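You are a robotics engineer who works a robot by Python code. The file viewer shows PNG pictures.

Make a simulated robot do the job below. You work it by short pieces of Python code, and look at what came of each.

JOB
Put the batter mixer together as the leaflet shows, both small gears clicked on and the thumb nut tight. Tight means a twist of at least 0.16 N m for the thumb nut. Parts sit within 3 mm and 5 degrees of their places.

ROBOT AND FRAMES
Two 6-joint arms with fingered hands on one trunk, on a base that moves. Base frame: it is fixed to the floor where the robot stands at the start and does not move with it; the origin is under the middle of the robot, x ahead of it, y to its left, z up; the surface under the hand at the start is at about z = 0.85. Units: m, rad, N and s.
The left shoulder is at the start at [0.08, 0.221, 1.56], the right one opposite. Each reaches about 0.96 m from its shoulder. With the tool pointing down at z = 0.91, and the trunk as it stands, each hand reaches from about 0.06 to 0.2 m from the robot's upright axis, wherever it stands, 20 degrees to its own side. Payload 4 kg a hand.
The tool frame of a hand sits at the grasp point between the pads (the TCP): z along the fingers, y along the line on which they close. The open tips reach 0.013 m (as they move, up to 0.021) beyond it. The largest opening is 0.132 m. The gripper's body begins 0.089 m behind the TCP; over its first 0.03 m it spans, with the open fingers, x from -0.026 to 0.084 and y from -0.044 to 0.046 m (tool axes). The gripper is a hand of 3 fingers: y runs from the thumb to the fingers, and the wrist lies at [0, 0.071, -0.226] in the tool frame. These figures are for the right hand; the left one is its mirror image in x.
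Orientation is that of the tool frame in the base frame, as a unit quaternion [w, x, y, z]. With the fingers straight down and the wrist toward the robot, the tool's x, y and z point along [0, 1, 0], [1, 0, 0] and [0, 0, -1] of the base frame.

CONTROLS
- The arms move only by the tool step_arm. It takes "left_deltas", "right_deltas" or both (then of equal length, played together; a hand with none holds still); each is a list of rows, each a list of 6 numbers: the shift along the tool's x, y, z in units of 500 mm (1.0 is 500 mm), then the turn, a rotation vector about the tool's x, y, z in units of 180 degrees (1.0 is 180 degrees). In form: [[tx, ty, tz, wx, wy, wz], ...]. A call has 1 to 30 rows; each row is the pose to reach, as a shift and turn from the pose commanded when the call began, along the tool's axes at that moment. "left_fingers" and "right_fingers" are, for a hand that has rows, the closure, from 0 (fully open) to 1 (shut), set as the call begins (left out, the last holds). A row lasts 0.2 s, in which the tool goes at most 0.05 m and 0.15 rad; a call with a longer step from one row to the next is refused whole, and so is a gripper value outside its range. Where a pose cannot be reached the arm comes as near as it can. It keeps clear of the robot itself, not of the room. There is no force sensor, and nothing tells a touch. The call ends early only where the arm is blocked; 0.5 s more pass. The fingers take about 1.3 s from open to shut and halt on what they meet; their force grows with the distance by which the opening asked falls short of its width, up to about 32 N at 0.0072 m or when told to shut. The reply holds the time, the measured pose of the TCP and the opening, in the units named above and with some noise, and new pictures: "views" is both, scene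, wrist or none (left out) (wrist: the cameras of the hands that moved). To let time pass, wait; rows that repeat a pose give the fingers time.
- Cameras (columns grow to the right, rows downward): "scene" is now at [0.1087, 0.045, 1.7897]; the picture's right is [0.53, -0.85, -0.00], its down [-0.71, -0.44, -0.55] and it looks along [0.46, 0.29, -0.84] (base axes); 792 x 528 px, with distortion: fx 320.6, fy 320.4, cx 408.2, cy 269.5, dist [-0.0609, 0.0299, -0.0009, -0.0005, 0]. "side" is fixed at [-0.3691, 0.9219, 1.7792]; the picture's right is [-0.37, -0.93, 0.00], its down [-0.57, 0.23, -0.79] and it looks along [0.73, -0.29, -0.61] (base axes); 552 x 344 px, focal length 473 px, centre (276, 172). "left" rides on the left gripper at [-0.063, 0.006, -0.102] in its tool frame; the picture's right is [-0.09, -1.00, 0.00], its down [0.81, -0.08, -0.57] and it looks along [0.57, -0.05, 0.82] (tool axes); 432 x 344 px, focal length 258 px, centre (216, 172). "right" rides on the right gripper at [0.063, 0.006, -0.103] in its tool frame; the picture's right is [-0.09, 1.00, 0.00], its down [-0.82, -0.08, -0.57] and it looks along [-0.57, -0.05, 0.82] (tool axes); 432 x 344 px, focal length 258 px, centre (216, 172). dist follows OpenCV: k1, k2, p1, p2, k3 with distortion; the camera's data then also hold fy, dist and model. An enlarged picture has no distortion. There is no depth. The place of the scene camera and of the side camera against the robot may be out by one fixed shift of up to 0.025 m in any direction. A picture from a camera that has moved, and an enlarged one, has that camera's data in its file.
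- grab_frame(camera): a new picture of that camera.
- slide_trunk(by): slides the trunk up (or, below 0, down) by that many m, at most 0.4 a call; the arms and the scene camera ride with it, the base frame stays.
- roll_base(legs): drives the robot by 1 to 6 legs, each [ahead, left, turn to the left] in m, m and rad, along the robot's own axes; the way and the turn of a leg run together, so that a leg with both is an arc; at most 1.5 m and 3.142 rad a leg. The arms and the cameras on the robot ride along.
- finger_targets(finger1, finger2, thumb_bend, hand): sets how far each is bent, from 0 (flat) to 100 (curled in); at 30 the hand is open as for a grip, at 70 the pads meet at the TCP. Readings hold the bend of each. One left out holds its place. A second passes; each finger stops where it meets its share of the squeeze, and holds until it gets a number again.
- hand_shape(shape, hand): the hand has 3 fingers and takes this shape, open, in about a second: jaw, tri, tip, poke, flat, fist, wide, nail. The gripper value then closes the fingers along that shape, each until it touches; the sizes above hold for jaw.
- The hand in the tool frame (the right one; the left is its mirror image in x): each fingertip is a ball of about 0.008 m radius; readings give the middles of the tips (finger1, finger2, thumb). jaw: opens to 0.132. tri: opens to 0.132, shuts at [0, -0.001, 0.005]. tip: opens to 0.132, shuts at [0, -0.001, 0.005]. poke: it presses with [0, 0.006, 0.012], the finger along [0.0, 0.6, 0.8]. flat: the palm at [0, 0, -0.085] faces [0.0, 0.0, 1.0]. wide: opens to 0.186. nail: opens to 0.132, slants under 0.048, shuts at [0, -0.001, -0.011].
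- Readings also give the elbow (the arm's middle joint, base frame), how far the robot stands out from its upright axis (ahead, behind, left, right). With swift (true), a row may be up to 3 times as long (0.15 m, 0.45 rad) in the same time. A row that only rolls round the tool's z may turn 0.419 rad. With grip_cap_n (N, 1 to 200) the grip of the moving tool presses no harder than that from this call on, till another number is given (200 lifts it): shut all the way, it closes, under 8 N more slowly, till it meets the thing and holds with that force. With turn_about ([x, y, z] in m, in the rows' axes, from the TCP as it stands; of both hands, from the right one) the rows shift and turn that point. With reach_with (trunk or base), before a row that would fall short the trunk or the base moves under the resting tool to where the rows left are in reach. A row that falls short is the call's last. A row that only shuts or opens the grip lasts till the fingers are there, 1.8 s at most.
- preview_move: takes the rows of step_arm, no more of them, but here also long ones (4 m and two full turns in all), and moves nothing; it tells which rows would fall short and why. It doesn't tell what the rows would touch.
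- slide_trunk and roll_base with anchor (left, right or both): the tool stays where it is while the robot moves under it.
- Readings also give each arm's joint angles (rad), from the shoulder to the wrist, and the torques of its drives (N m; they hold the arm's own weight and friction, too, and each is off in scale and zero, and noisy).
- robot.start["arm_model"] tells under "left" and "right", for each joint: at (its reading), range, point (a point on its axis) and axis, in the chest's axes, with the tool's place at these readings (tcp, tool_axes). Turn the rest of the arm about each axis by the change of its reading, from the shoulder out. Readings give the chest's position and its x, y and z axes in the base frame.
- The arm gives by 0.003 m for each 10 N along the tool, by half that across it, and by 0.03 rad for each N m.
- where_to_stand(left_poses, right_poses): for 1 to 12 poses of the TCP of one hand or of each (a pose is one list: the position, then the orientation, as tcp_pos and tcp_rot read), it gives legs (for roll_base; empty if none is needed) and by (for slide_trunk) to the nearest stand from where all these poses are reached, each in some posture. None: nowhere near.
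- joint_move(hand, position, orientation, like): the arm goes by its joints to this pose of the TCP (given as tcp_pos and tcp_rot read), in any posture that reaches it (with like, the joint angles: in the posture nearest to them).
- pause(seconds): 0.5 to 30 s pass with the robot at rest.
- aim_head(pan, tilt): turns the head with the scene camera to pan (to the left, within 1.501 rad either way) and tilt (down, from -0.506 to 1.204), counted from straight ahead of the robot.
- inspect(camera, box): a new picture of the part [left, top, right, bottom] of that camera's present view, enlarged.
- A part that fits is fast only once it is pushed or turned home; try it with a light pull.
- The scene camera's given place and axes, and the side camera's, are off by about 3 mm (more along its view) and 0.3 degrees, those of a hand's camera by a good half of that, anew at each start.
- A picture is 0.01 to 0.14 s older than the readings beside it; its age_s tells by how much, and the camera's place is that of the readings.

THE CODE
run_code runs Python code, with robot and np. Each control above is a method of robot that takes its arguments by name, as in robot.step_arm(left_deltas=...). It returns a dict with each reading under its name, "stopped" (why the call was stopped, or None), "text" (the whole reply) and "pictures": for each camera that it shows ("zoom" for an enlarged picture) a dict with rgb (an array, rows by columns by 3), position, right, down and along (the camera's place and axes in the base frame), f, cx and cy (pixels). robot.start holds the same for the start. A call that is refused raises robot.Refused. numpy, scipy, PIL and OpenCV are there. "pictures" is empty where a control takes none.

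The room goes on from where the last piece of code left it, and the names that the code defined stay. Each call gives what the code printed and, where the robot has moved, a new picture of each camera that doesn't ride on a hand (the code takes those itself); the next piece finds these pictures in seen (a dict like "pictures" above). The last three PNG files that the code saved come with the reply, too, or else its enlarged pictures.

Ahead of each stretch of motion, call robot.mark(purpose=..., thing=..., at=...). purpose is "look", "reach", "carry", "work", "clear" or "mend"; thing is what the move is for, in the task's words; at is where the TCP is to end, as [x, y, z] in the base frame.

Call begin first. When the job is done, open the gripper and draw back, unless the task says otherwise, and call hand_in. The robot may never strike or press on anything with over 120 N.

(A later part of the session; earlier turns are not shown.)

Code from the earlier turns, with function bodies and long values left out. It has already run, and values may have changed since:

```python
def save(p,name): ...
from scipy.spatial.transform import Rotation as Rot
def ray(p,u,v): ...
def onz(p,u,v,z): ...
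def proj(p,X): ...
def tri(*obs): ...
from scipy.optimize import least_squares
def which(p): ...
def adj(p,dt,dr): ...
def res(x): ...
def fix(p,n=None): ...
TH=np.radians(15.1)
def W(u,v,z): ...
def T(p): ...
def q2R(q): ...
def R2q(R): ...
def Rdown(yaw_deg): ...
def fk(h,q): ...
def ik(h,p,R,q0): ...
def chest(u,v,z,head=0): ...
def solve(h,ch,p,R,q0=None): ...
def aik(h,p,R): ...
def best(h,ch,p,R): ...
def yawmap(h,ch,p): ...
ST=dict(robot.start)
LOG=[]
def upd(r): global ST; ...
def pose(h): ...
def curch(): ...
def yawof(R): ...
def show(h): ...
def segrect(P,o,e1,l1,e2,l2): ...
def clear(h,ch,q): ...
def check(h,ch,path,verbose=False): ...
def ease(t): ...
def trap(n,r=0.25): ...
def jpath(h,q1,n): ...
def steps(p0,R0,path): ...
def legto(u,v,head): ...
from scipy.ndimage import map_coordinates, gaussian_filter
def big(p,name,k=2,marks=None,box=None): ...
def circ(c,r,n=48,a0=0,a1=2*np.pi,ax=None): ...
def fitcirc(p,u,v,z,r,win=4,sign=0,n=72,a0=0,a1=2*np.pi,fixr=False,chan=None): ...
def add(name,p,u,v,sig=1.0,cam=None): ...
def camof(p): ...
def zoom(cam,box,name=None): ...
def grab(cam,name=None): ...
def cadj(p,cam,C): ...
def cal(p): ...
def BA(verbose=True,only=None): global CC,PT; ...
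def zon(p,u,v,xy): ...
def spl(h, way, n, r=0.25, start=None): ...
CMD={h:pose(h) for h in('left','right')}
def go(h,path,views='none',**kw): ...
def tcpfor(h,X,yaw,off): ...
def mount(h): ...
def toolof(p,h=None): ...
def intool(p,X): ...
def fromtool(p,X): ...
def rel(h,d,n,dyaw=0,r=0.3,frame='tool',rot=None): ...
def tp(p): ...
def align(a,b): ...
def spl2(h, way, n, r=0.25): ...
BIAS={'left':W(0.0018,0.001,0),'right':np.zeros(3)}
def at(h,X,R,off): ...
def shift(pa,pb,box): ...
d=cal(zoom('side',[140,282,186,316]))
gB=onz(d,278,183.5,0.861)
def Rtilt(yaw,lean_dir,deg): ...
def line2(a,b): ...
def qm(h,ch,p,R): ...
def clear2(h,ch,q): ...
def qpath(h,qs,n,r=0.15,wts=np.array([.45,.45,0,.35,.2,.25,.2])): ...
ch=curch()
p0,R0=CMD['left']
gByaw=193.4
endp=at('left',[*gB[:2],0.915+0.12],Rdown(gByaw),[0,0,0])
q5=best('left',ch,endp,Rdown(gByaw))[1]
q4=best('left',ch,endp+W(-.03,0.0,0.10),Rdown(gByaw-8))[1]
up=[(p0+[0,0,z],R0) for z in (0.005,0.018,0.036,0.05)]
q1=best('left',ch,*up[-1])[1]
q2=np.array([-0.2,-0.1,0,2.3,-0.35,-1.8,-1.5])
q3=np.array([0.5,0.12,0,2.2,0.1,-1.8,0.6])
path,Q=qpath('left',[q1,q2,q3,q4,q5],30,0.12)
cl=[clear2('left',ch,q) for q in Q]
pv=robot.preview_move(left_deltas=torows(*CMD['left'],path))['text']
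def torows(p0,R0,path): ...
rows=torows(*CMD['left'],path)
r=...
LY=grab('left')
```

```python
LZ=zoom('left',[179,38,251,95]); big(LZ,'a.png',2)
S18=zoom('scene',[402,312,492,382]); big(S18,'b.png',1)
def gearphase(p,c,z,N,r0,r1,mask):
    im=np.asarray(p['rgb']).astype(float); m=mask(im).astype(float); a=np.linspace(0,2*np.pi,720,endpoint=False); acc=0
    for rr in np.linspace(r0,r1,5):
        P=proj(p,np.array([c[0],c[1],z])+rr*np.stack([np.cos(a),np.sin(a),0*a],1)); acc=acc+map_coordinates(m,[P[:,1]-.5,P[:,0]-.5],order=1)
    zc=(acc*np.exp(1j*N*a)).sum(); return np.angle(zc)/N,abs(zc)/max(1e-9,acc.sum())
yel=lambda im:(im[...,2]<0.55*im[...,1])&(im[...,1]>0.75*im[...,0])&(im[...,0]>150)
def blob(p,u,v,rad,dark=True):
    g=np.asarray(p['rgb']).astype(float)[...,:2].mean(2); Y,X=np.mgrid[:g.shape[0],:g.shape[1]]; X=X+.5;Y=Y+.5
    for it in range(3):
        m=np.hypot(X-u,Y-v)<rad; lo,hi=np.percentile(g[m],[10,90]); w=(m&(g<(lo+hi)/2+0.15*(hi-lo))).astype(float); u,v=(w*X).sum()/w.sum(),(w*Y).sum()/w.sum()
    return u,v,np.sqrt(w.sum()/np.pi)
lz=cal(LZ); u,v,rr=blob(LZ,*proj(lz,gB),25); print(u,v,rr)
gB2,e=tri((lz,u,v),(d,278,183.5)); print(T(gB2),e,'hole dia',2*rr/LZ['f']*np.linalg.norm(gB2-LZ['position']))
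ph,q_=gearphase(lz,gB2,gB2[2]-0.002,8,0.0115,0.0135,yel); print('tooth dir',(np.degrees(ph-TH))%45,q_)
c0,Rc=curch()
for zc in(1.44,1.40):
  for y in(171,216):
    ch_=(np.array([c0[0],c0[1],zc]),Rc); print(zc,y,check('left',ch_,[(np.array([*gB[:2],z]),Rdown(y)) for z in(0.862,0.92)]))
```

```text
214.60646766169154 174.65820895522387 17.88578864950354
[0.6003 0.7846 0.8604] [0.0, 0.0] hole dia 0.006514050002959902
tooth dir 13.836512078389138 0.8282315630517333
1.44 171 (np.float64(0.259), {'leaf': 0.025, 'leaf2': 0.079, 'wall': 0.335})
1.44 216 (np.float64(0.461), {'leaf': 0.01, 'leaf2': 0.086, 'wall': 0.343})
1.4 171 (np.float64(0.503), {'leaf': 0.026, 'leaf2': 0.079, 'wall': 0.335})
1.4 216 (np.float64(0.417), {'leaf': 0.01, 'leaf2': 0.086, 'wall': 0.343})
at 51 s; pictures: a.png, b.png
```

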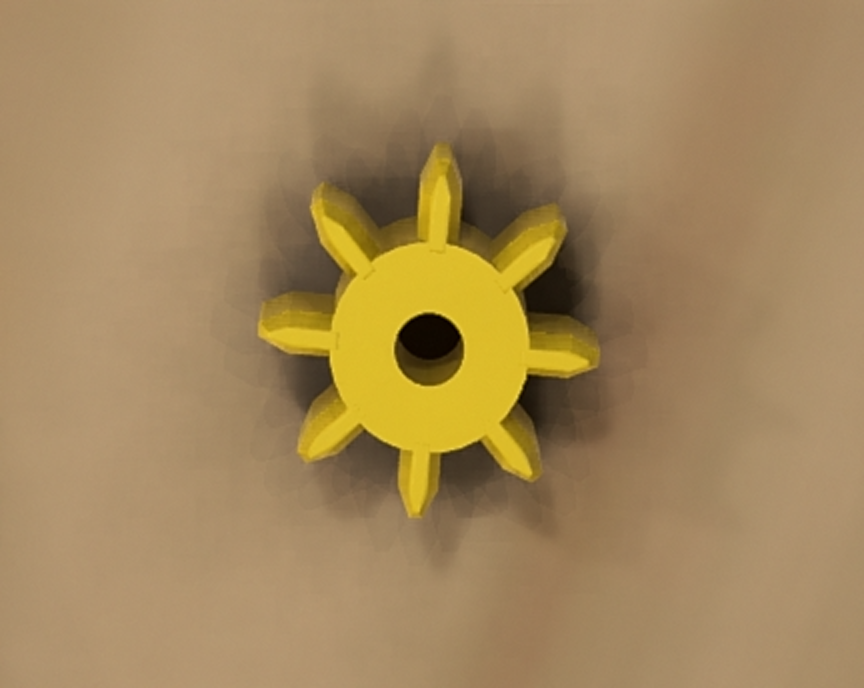

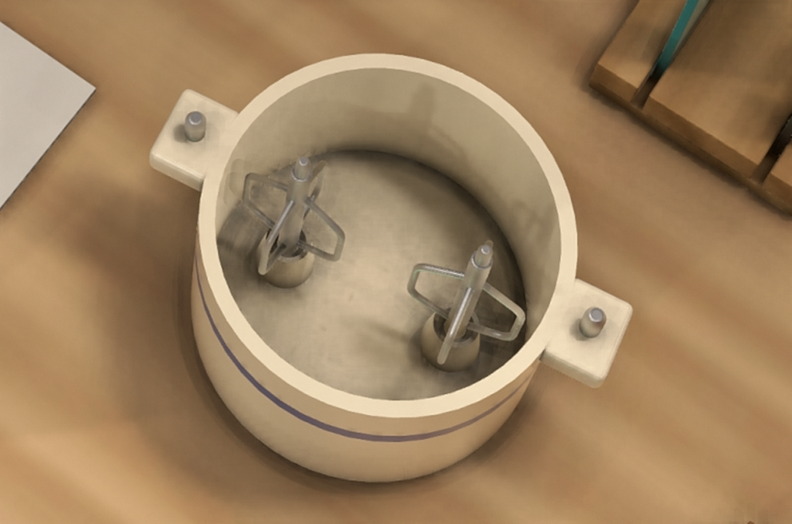

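```python
gB=gB2
r=upd(robot.slide_trunk(by=-0.13)); print(r['chest position'],r['trunk travel left (down, up)'])
for h in CMD: CMD[h]=(CMD[h][0]+[0,0,-0.13],CMD[h][1])
show('left'); print(T(CMD['left'][0]))
BIAS['left']=W(0.001,0.0004,-0.0005)
Rg=Rdown(171.3); tg=at('left',[*gB[:2],0.879],Rg,[0,0,0])
path=spl2('left',[(tg,Rg)],6,0.3); print(steps(*CMD['left'],path),check('left',curch(),path))
r=go('left',path)
La=zoom('left',[150,85,282,190]); big(La,'a.png',2,[proj(cal(La),gB)])
Da=zoom('side',[130,255,200,320]); big(Da,'b.png',2)
```

```text
[0.2466, 0.0505, 1.4304] [-0.683, 0.157]
left T [0.6005 0.7846 0.9052] yaw 193.72 z-axis [ 0.0014 -0.0014 -1.    ] gap 0.0422 q [ 1.1   0.65  0.    0.96  0.6  -1.22  2.09]
[0.5989 0.7847 0.9047]
(np.float64(0.005549891957230889), 0.08491829457477315) (np.float64(0.592), {'leaf': 0.025, 'leaf2': 0.088, 'wall': 0.335})
left at [0.6012 0.7853 0.8803] err mm [1.9 1.1 0.8] rot err mrad [ 0.6  2.8 -1.3] gap 0.0422 t 55.0
at 55 s; pictures: scene, side, a.png, b.png
```

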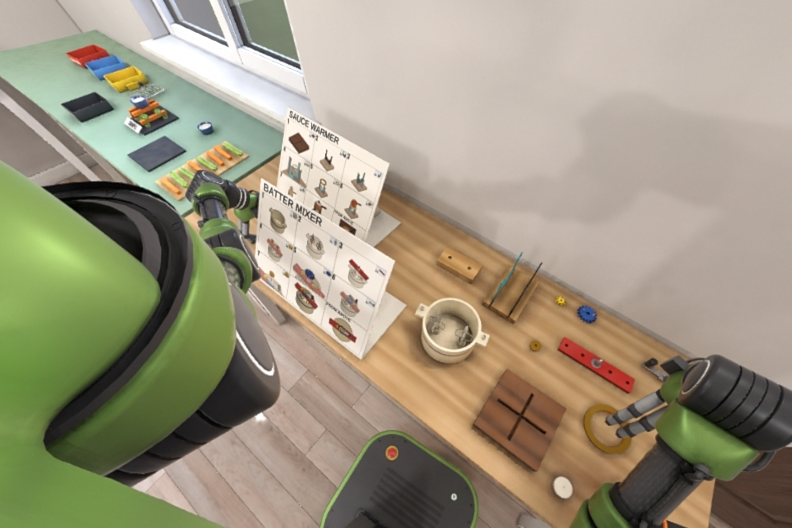

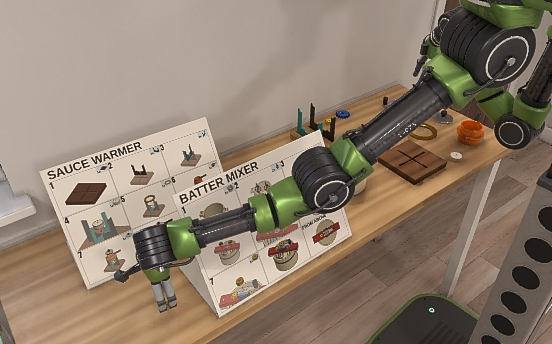

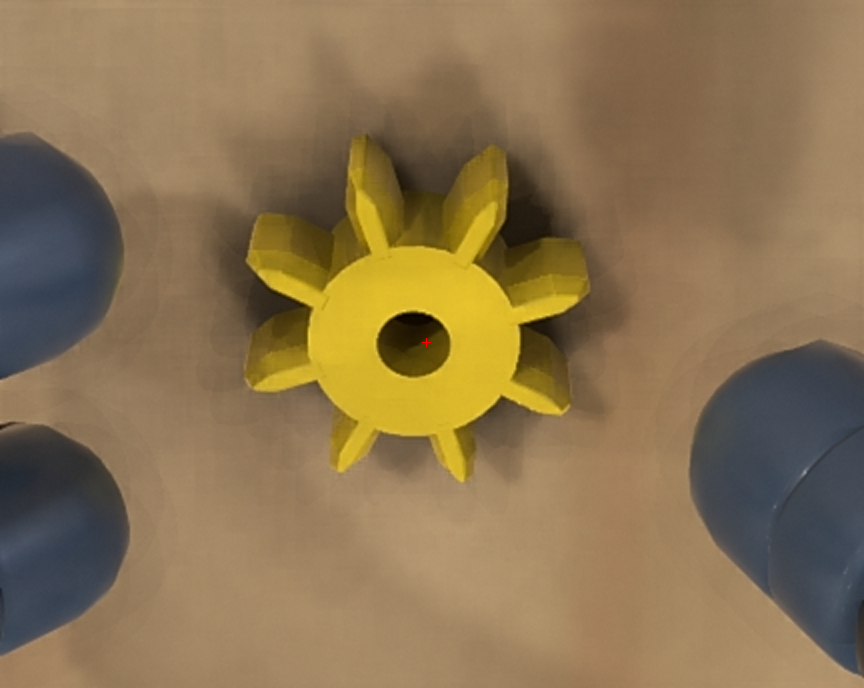

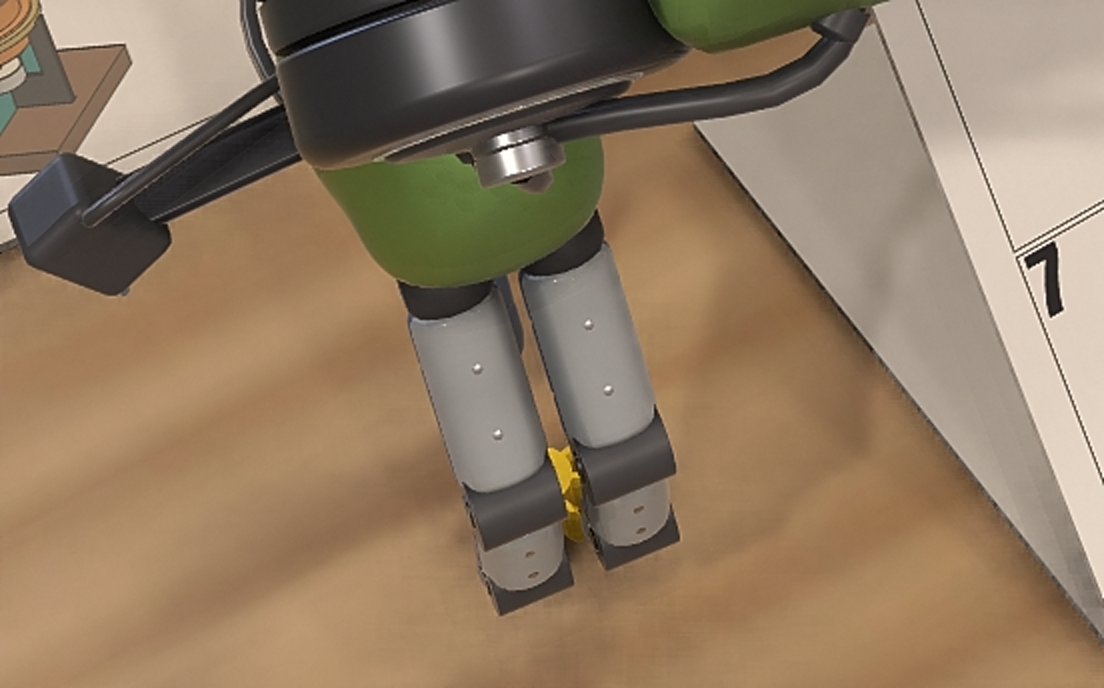

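```python
uv,c_,rh,E=fitcirc(lz,214.6,174,gB[2],0.009,win=4,sign=-1); print('far',uv,rh)
la=tp(La)
for z in(0.017,0.019,0.021):
    uv,c_,rr,E=fitcirc(la,207,171,z,0.009,win=4,sign=-1); print(z,uv,c_,rr)
uv,c_,rr,E=fitcirc(la,207,171,0.019,0.009,win=4,sign=-1)
edge=c_+np.array([-rr,0,0]); o,dd=ray(la,420/2,192/2); tt=(edge[0]-o[0])/dd[0]; print('hub bottom',o+tt*dd)
print('tool z',T(toolof(La)[0]))
ph,q_=gearphase(la,c_,0.021,8,0.0115,0.0135,yel); print('tooth dir in tool',np.degrees(ph)%45,q_)
```

```text
far [214.7686 174.8942] 0.008462057234185331
0.017 [206.8999 172.3394] [-0.0004  0.0002  0.017 ] 0.00842175878119294
0.019 [206.9252 172.3152] [0.0007 0.0001 0.019 ] 0.008564518792067512
0.021 [206.9193 172.3244] [0.0017 0.     0.021 ] 0.008705790052006453
hub bottom [-0.0079  0.0004  0.0297]
tool z [0.5995 0.7848 0.8788]
tooth dir in tool 22.453736299002447 0.8393714722319788
at 55 s; pictures: none, as the robot has not moved
```

```python
r=go('left',rel('left',[0.0001,0.0001,0.0153],4))
Lb=zoom('left',[150,100,282,205]); big(Lb,'a.png',2,[proj(tp(Lb),[0,0,0.003])])
print(r['left_joint torques'])
r=go('left',[CMD['left']],fingers=1.0,grip_cap_n=14); print(r['left_fingertips'])
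Lc=zoom('left',[150,100,282,205]); big(Lc,'b.png',2,[proj(tp(Lc),[0,0,0.003])])
```

```text
left at [0.6009 0.7859 0.8648] err mm [1.7 1.8 0.6] rot err mrad [ 1.7  1.1 -1.3] gap 0.0422 t 56.1
[0.98, 17.44, -1.05, 5.42, 0.16, -0.02, -0.1]
left at [0.6021 0.7844 0.8647] err mm [2.9 0.3 0.5] rot err mrad [ 1.1 -1.7  1.5] gap 0.0259 t 56.9
[[-0.0118, 0.0199, 0.0053], [0.0118, 0.0209, 0.005], [-0.0001, -0.0213, 0.0042]]
at 57 s; pictures: scene, side, a.png, b.png
```

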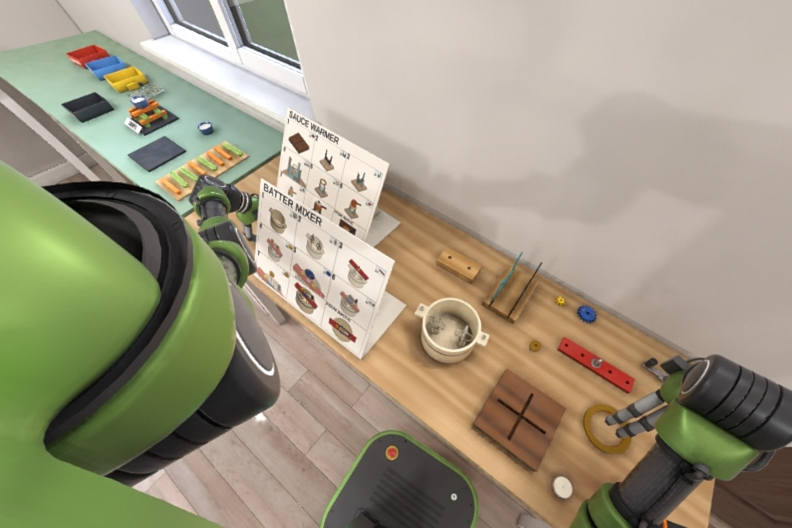

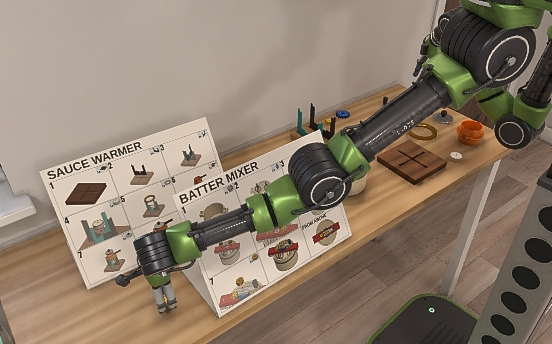

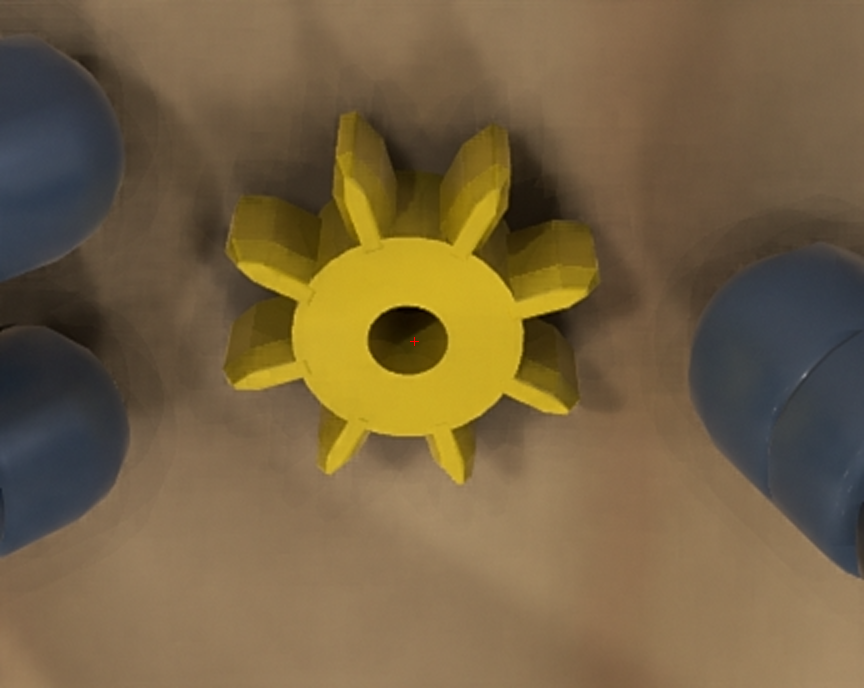

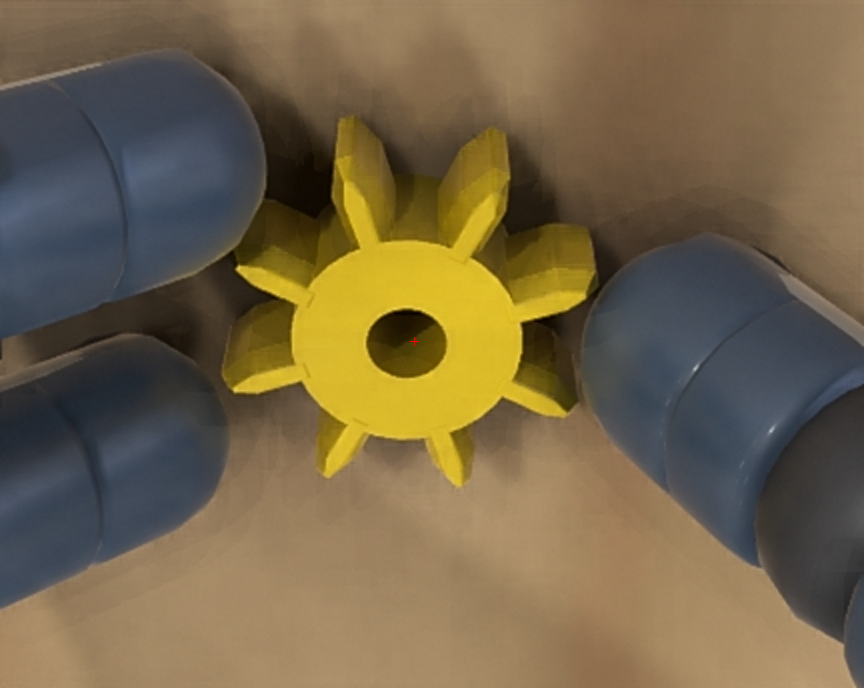

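```python
Ld=zoom('left',[150,100,282,205]); big(Ld,'a.png',2,[proj(tp(Ld),[0,0,0.003])])
print(shift(Lc,Ld,[60,30,130,120]),shift(Lc,Ld,[295,125,380,220]),shift(Lc,Ld,[160,130,250,210]))
print(LOG[-1]['text'])
```

```text
[10.02  0.73  0.98] [-3.1   1.32  0.78] [-0.86  3.07  1.  ]
time_s: 56.9
left_tcp_pos: [0.377, 0.9142, 0.8647]
left_tcp_rot: [-0.001, 0.746, -0.666, 0.0]
left_finger_gap: 0.0259
left_shape: tip
left_bend: [63.0, 62.0, 62.0]
left_fingertips: [[-0.0118, 0.0199, 0.0053], [0.0118, 0.0209, 0.005], [-0.0001, -0.0213, 0.0042]]
left_joint angles: [1.114, 0.824, 0.0, 0.52, 0.723, -1.262, 1.583]
left_joint torques: [0.5, 16.62, -0.15, 5.51, -0.1, -0.2, -0.06]
left_elbow: [0.2732, 0.5839, 1.2035]
right_tcp_pos: [0.7395, -0.0399, 1.0574]
right_tcp_rot: [0.001, -0.667, 0.745, 0.0]
right_finger_gap: 0.1319
right_shape: jaw
right_bend: [30.0, 30.0, 30.0]
right_fingertips: [[0.0124, 0.0736, 0.005], [-0.0117, 0.0739, 0.0045], [0.0002, -0.0746, 0.0039]]
right_joint angles: [0.019, -0.024, 0.0, 2.428, -0.284, -1.745, -2.838]
right_joint torques: [0.32, 8.12, -1.69, 5.55, -0.04, 0.34, -0.17]
right_elbow: [0.4209, -0.1222, 1.0553]
left joints allow a turn about the tool's z of: [0.0, -1.047]
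trunk travel left (down, up): [-0.683, 0.157]
robot x, y, heading: [0.2456, 0.0458, 0.359]
stands out: [0.514, 0.29, 0.857, 0.337]
chest position: [0.2468, 0.0503, 1.4304]
chest axes: [[0.9367, 0.3501, -0.0017], [-0.3501, 0.9367, -0.0012], [0.0012, 0.0017, 1.0]]
head pan, tilt: [0.555, 0.988]
at 57 s; pictures: a.png
```

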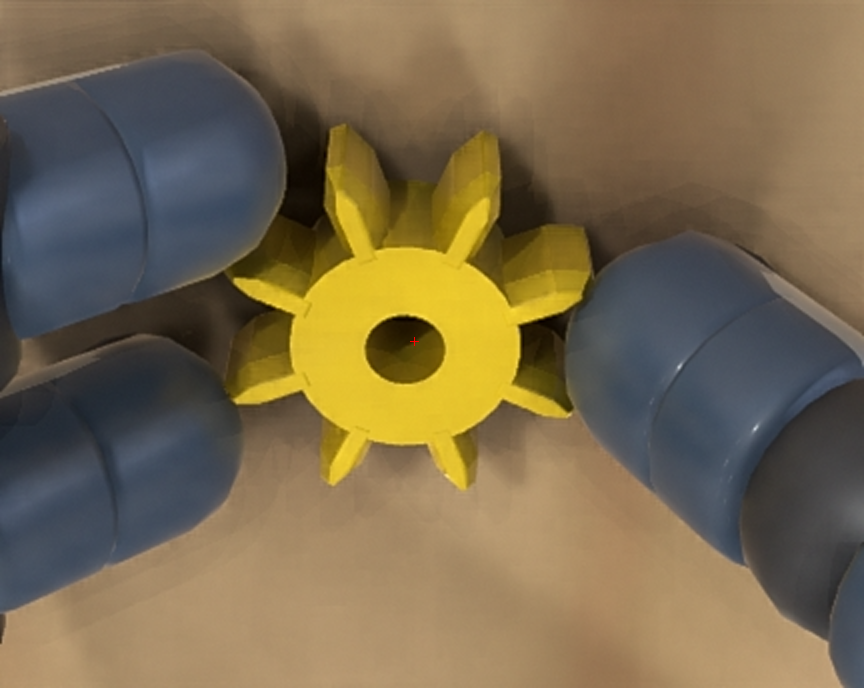

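```python
robot.mark(purpose='carry',thing='far small gear',at=W(.47,.74,.98).tolist())
p0,R0=CMD['left']
first=[(p0+[0,0,z],R0) for z in(0.004,0.011,0.02)]
CMD0=CMD['left']; CMD['left']=first[-1]
rest=spl2('left',[(p0+W(-0.03,0,0.07),Rdown(174)),(W(.47,.745,.975),Rdown(190))],8,0.25); CMD['left']=CMD0
path=first+rest; c=check('left',curch(),path); print(steps(p0,R0,path),c)
assert c[0]>0.1 and c[1]['leaf']>0.015
r=go('left',path); print(r['left_fingertips'])
Le=zoom('left',[150,100,282,205]); big(Le,'a.png',2,[proj(tp(Le),[0,0,0.003])])
S19=zoom('scene',[407,292,497,368]); big(S19,'b.png',1)
S20=zoom('scene',[520,285,650,400]); big(S20,'c.png',1)
```

```text
(np.float64(0.027565771216881186), 0.06382664266546807) (np.float64(0.366), {'leaf': 0.025, 'leaf2': 0.083, 'wall': 0.336})
left at [0.472  0.7474 0.9749] err mm [ 2.   2.4 -0.1] rot err mrad [-4.3 -1.2  1.1] gap 0.0165 t 59.8
[[-0.0114, 0.0139, 0.0053], [0.0117, 0.0141, 0.0045], [0.0, -0.0162, 0.0031]]
at 60 s; pictures: scene, side, a.png, b.png, c.png
```

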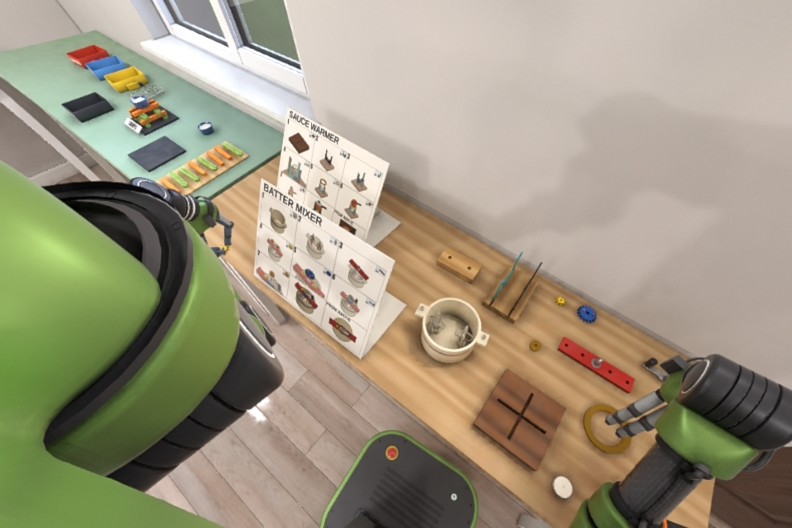

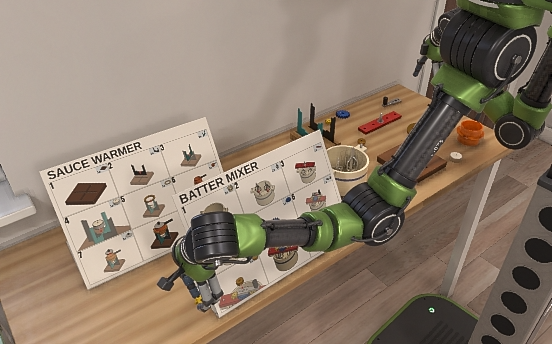

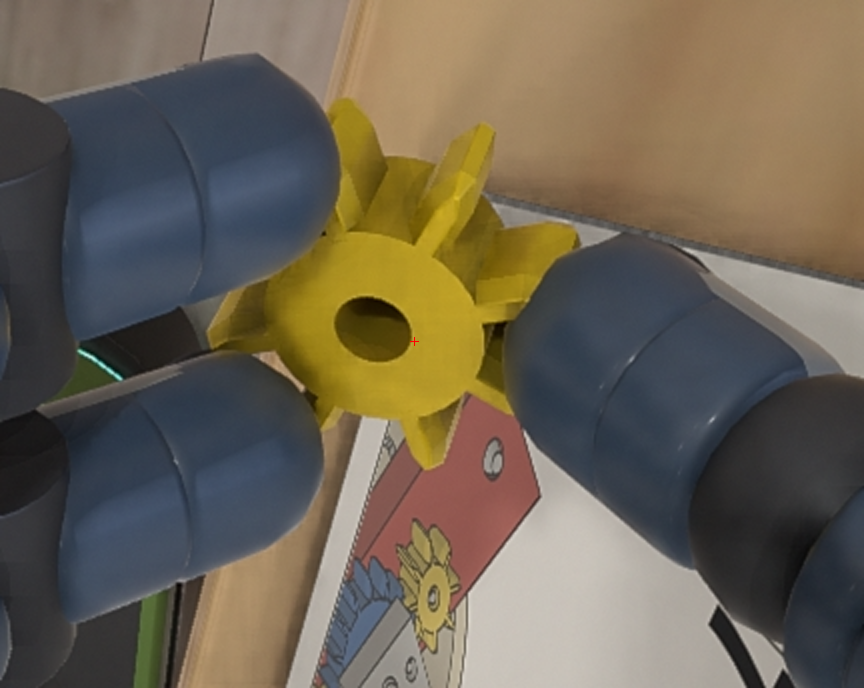

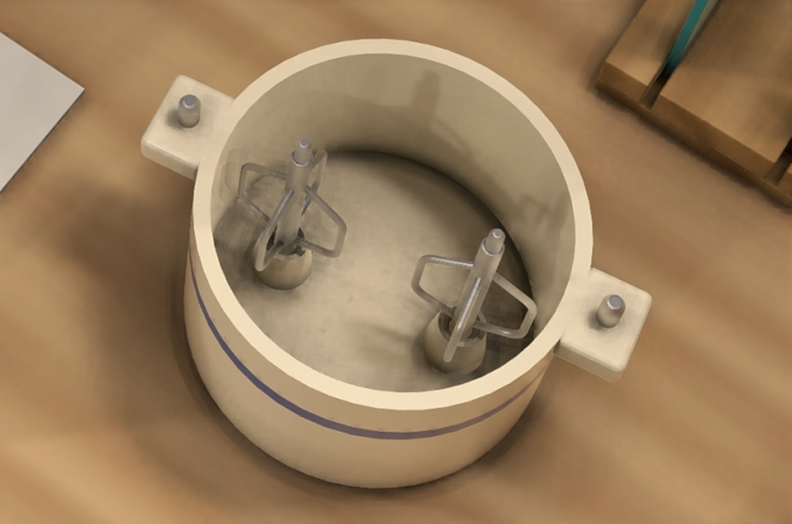

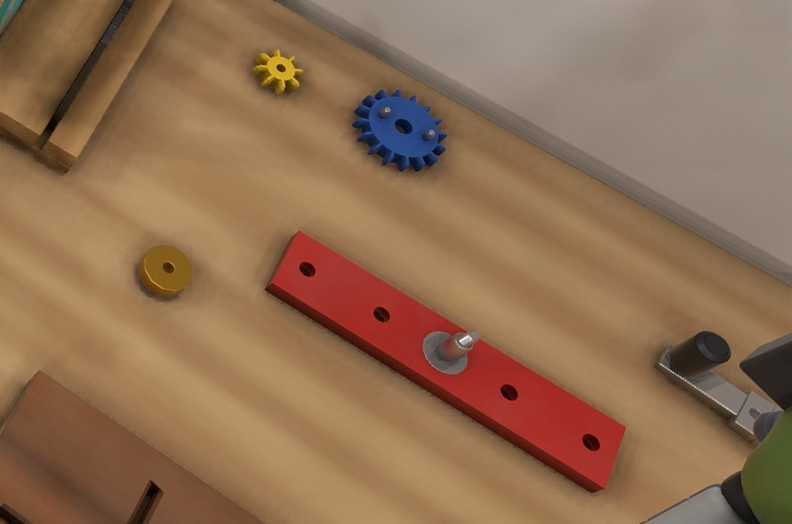

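```python
Lf=zoom('left',[170,115,260,187]); big(Lf,'a.png',2)
Lg=zoom('left',[150,100,282,205]); print(shift(Le,Lg,[150,130,230,200]),shift(Le,Lg,[90,40,165,130]))
Db=zoom('side',[175,275,235,325]); big(Db,'b.png',2)
Sc=zoom('scene',[200,225,260,265]); big(Sc,'c.png',1)
```

```text
[ 0. -0.  1.] [ 0.01 -0.    1.  ]
at 60 s; pictures: a.png, b.png, c.png
```

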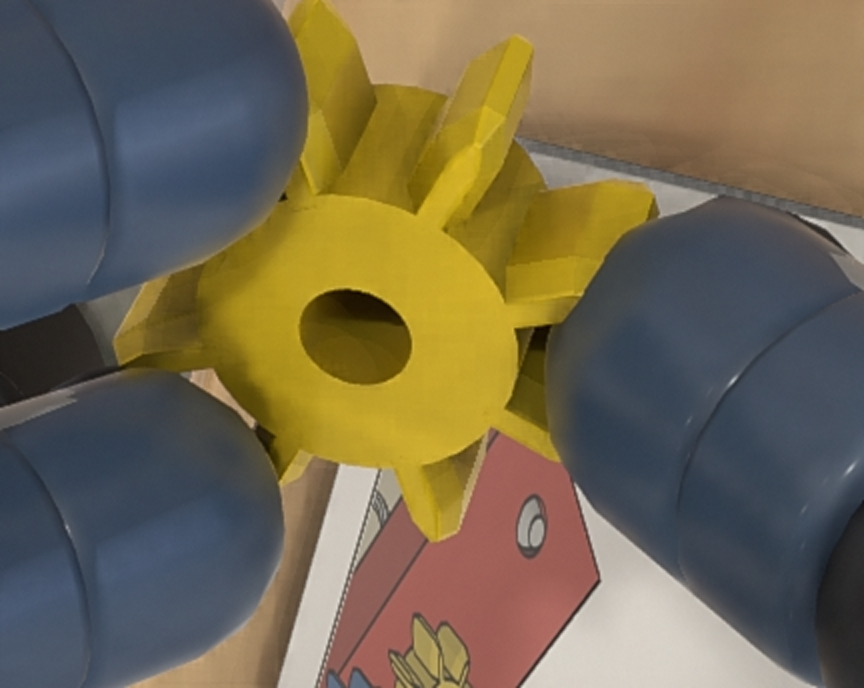

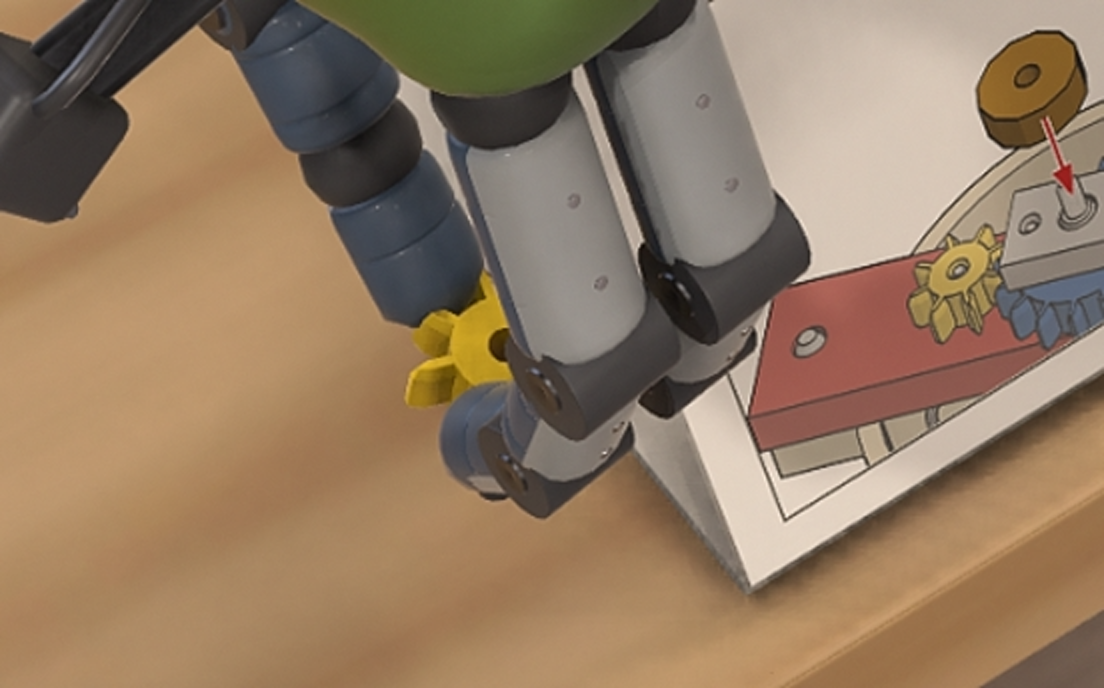

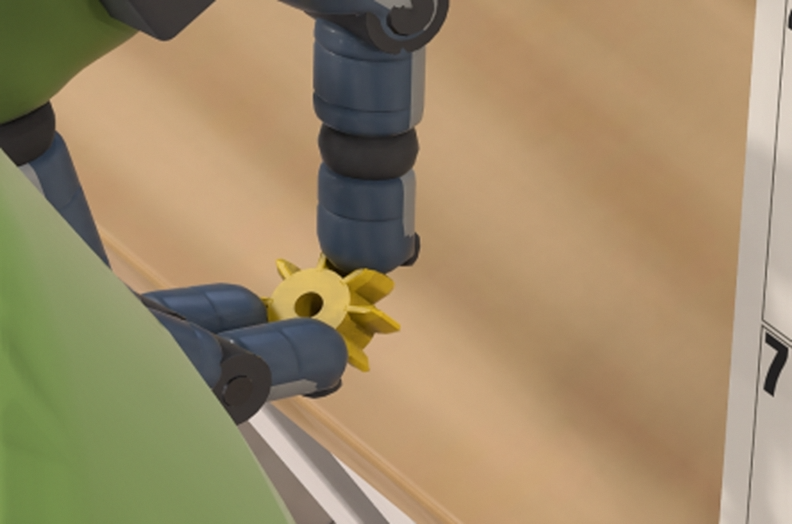

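```python
def onplane(p,u,v,c,n):
    o,d_=ray(p,u,v); return o+d_*((c-o)@n)/(d_@n)
def fitpose(p,rings,c0,n0=(0,0)):
    def nrm(x): n=np.array([x[3],x[4],1.]); return n/np.linalg.norm(n)
    def f(x): return np.concatenate([[np.linalg.norm(onplane(p,u,v,x[:3],nrm(x))-x[:3])-r for u,v in pts] for r,pts in rings])*1e4
    s=least_squares(f,list(c0)+list(n0),x_scale=[1e-3]*3+[.02]*2); return s.x[:3],nrm(s.x),s.cost
lf_=tp(Lf)
hub=np.array([(330,194),(380,200),(440,229),(490,276),(516,335),(510,390),(465,447),(390,468),(330,460),(270,435),(225,375),(198,310)])/2
hole=np.array([(299,330),(412,342),(345,288),(365,385),(315,299),(396,307),(398,374),(316,365)])/2
c_,n_,cost=fitpose(lf_,[(0.0085,hub),(0.0031,hole)],[0,0.002,0.003],(-0.2,-0.2)); print(c_,n_,np.degrees(np.arccos(n_[2])),cost)
big(Lf,'a.png',2,[proj(lf_,circ(c_,0.0085,ax=n_)),proj(lf_,circ(c_+0.010*n_,0.0085,ax=n_))])
e1=np.cross([0,1,0],n_); e1/=np.linalg.norm(e1); e2=np.cross(n_,e1)
for u,v in[(430,224),(514,315),(497,418),(405,468),(300,452),(215,355)]:
    X=onplane(lf_,u/2,v/2,c_,n_)-c_; print(round(np.degrees(np.arctan2(X@e2,X@e1)),1),end=' ')
print()
for t_ in ST['left_fingertips']:
    X=np.array(t_)-c_; print('ang',round(np.degrees(np.arctan2(X@e2,X@e1)),1),'r',np.hypot(X@e1,X@e2).round(4),'below top',(X@n_).round(4))
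```

```text
[0.0028 0.0029 0.009 ] [-0.0768 -0.2133  0.974 ] 13.10194499608869 12.705698273052707
-157.1 -112.5 -67.4 -22.7 17.3 68.2 
ang 144.8 r 0.0176 below top -0.0048
ang 48.9 r 0.013 below top -0.0074
ang -99.2 r 0.0202 below top -0.0014
at 60 s; pictures: a.png
```

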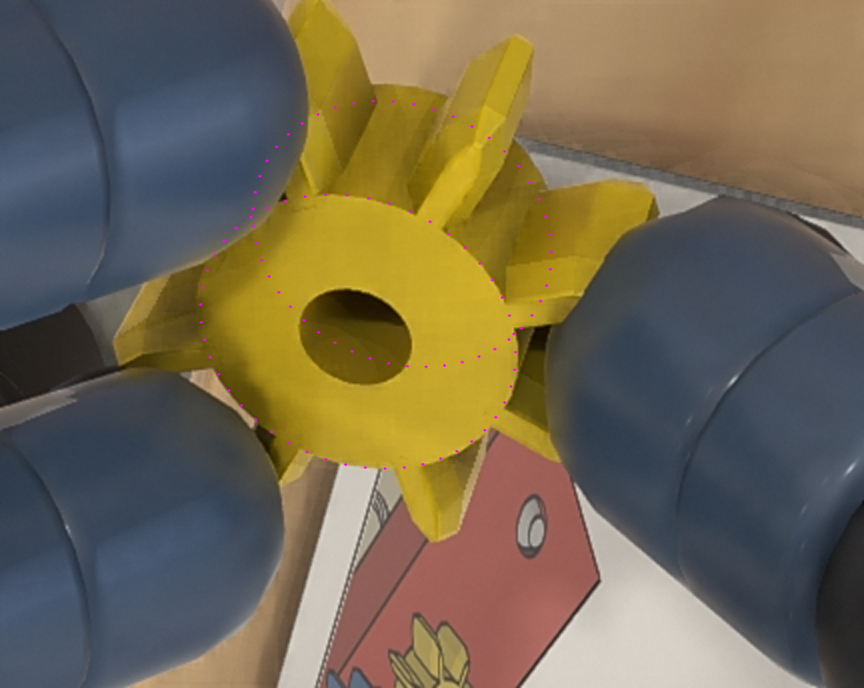

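```python
robot.mark(purpose='mend',thing='far small gear',at=W(.535,.79,.872).tolist())
p0,R0=CMD['left']; Rg=Rdown(185)
path=spl2('left',[(W(.51,.778,.93),Rg),(W(.535,.79,.89),Rg),(W(.535,.79,.8715),Rg)],7,0.3); c=check('left',curch(),path); print(steps(p0,R0,path),c)
assert c[0]>0.1 and c[1]['leaf']>0.015
r=go('left',path); print(r['left_fingertips'])
Lh=zoom('left',[150,90,282,195]); big(Lh,'a.png',2)
Dc=zoom('side',[140,280,210,335]); big(Dc,'b.png',2)
```

```text
(np.float64(0.0281728905825526), 0.03227633639424597) (np.float64(0.382), {'leaf': 0.04, 'leaf2': 0.14, 'wall': 0.399})
left at [0.5356 0.7913 0.8704] err mm [ 0.6  1.3 -1.1] rot err mrad [-1.3  1.5  0.2] gap 0.0164 t 61.6
[[-0.0114, 0.0139, 0.0053], [0.0117, 0.0141, 0.0045], [0.0, -0.0162, 0.0031]]
at 62 s; pictures: scene, side, a.png, b.png
```

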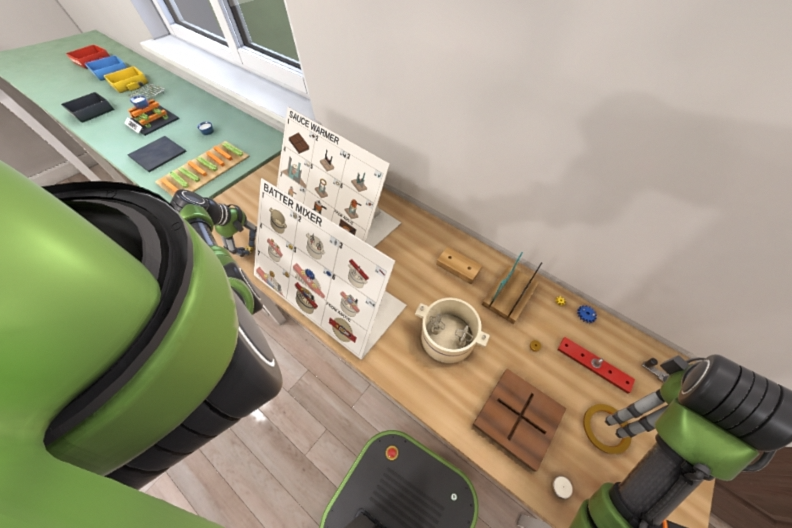

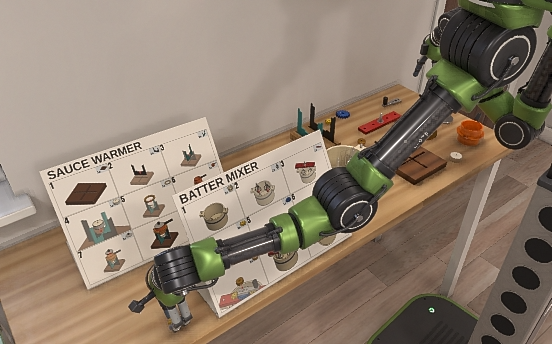

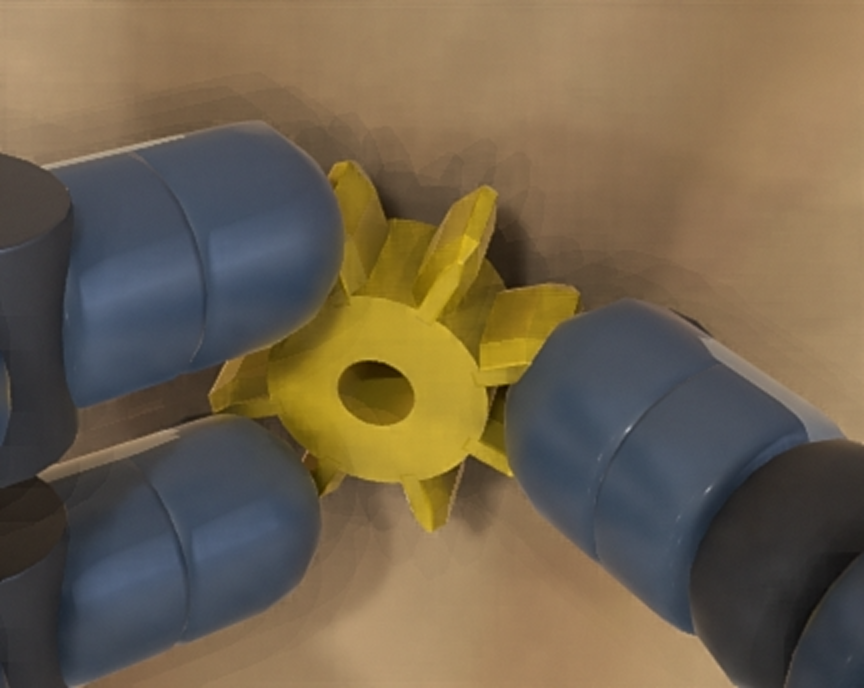

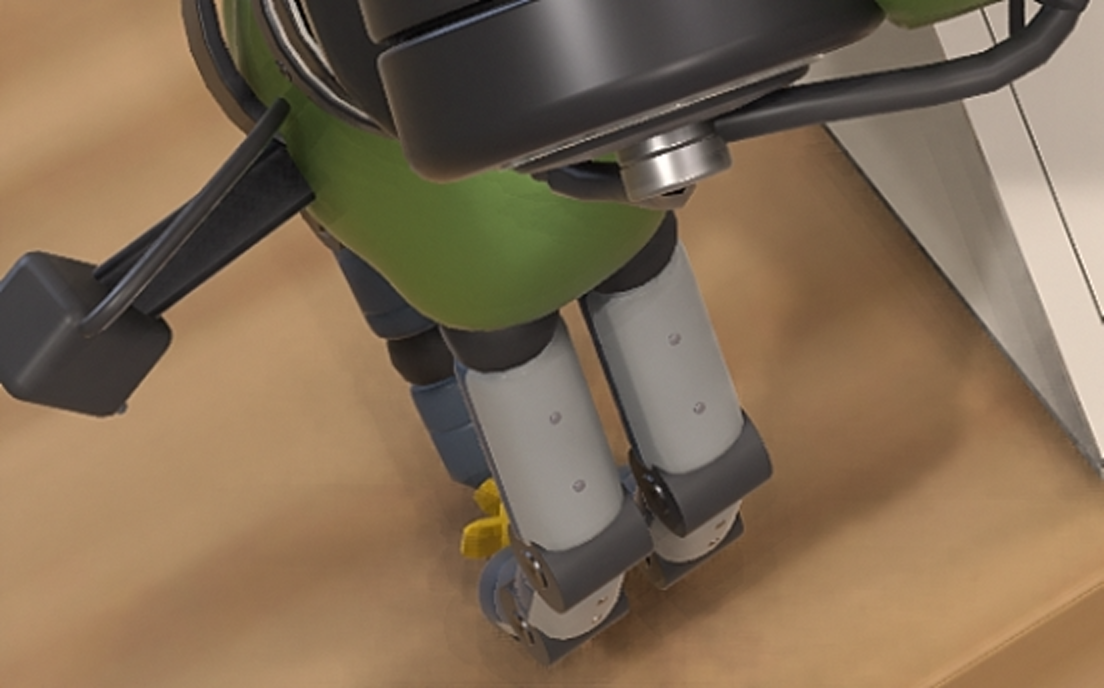

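```python
r=upd(robot.hand_shape(shape='nail',hand='left')); print(r['left_fingertips'],r['left_finger_gap'],r['left_bend'])
Li=zoom('left',[150,90,282,195]); big(Li,'a.png',2)
li=tp(Li)
```

```text
[[-0.012, 0.066, 0.0075], [0.0127, 0.0692, 0.0071], [0.0002, -0.0705, 0.0059]] 0.1308 [34.0, 33.0, 30.0]
at 63 s; pictures: scene, side, a.png
```

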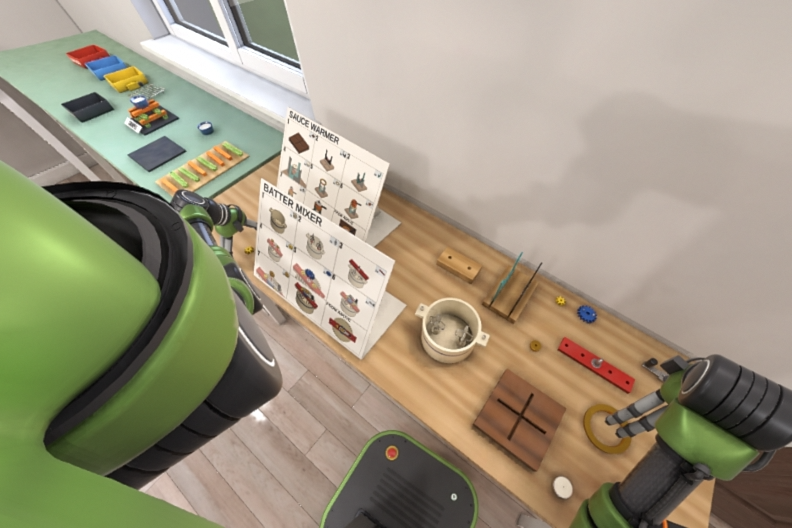

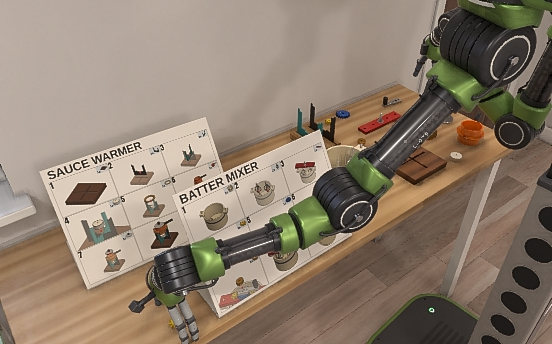

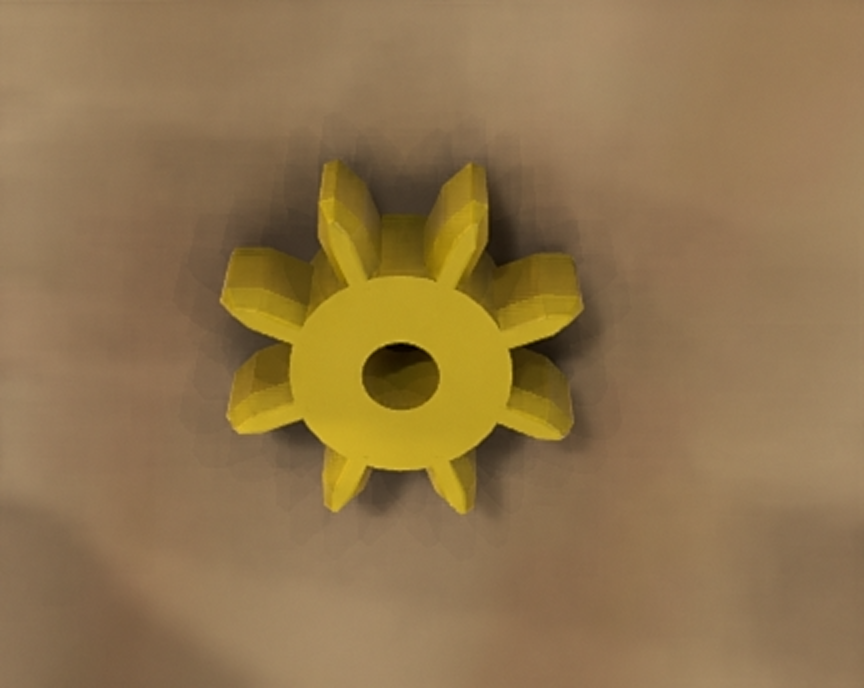

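```python
def hubfit(pt,u,v,r=0.00848,z0=0.01,win=4):
    uv,c_,rr,E=fitcirc(pt,u,v,z0,r,win=win,sign=-1); o=pt['position']; c_=o+(c_-o)*r/rr
    return c_
c_=hubfit(li,200.5,187); ph,q_=gearphase(li,c_,c_[2]+0.002,8,0.0115,0.0135,yel); print(c_,np.degrees(ph)%45,q_)
dy=22.5-np.degrees(ph)%45
r=go('left',rel('left',[c_[0],c_[1],0.0],3,dyaw=dy),fingers=0.70); print(r['left_fingertips'],r['left_bend'])
Lj=zoom('left',[120,80,320,240]); big(Lj,'a.png',2)
Sc=zoom('scene',[222,228,276,264]); big(Sc,'c.png',1)
```

```text
[0.0012 0.001  0.0093] 18.90347484880513 0.8216791802847313
left at [0.5346 0.7893 0.8724] err mm [0.4 0.5 0.9] rot err mrad [-2.5  5.8  2.3] gap 0.0561 t 63.8
[[-0.0117, 0.0377, -0.0021], [0.0128, 0.0326, -0.0073], [-0.0001, -0.0351, -0.0068]] [54.0, 57.0, 48.0]
at 64 s; pictures: scene, side, a.png, c.png
```

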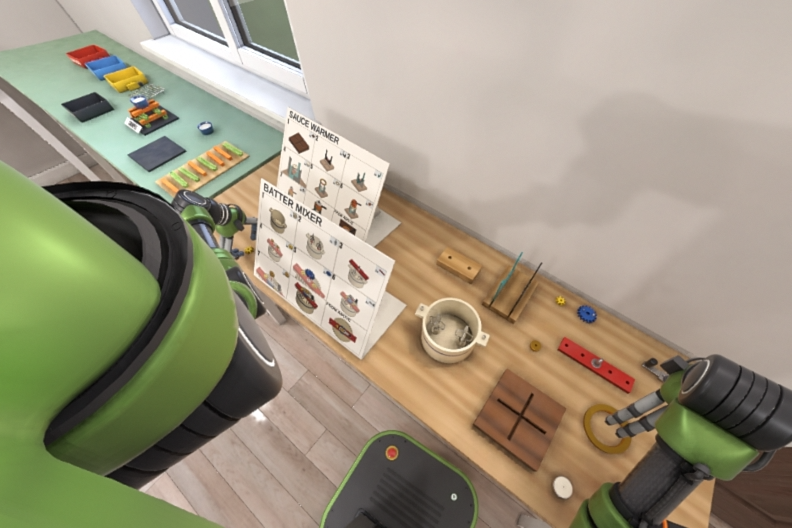

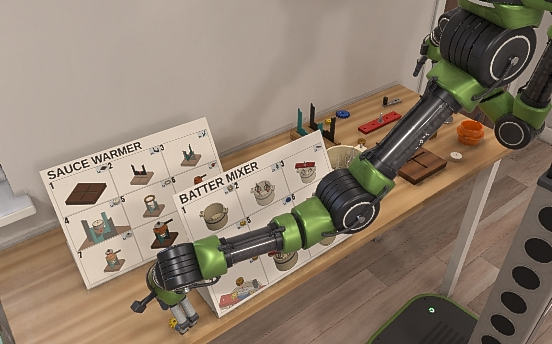

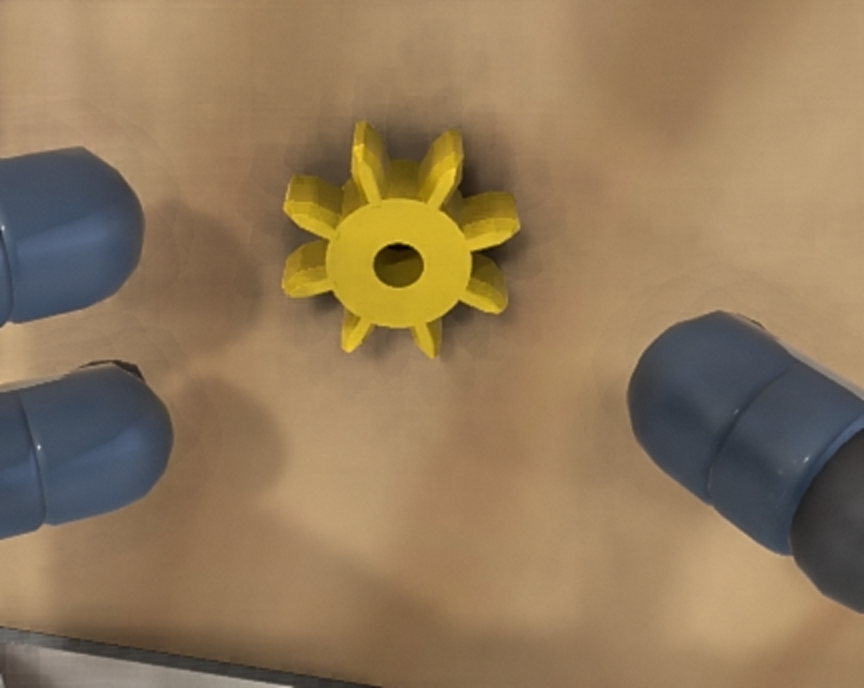

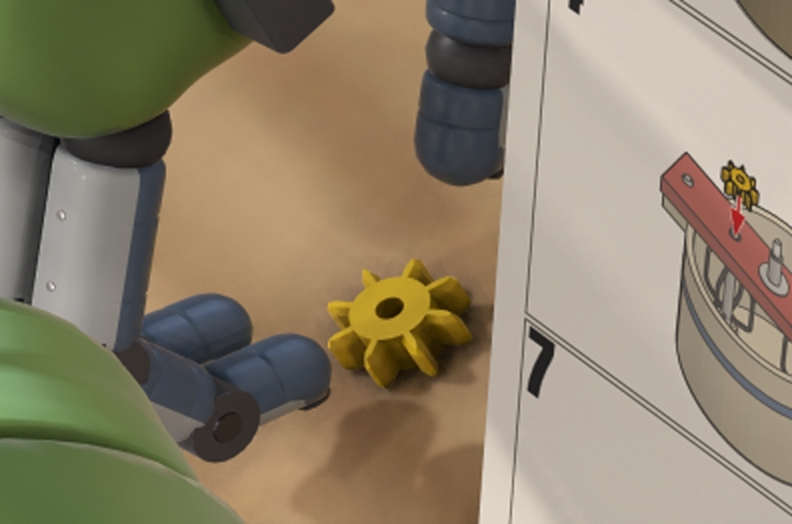

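```python
Lk=zoom('left',[120,80,320,240]); big(Lk,'a.png',2)
Sc=zoom('scene',[222,228,276,264]); big(Sc,'c.png',1)
Dc=zoom('side',[150,295,205,340]); big(Dc,'b.png',2)
```

```text
at 64 s; pictures: a.png, c.png, b.png
```

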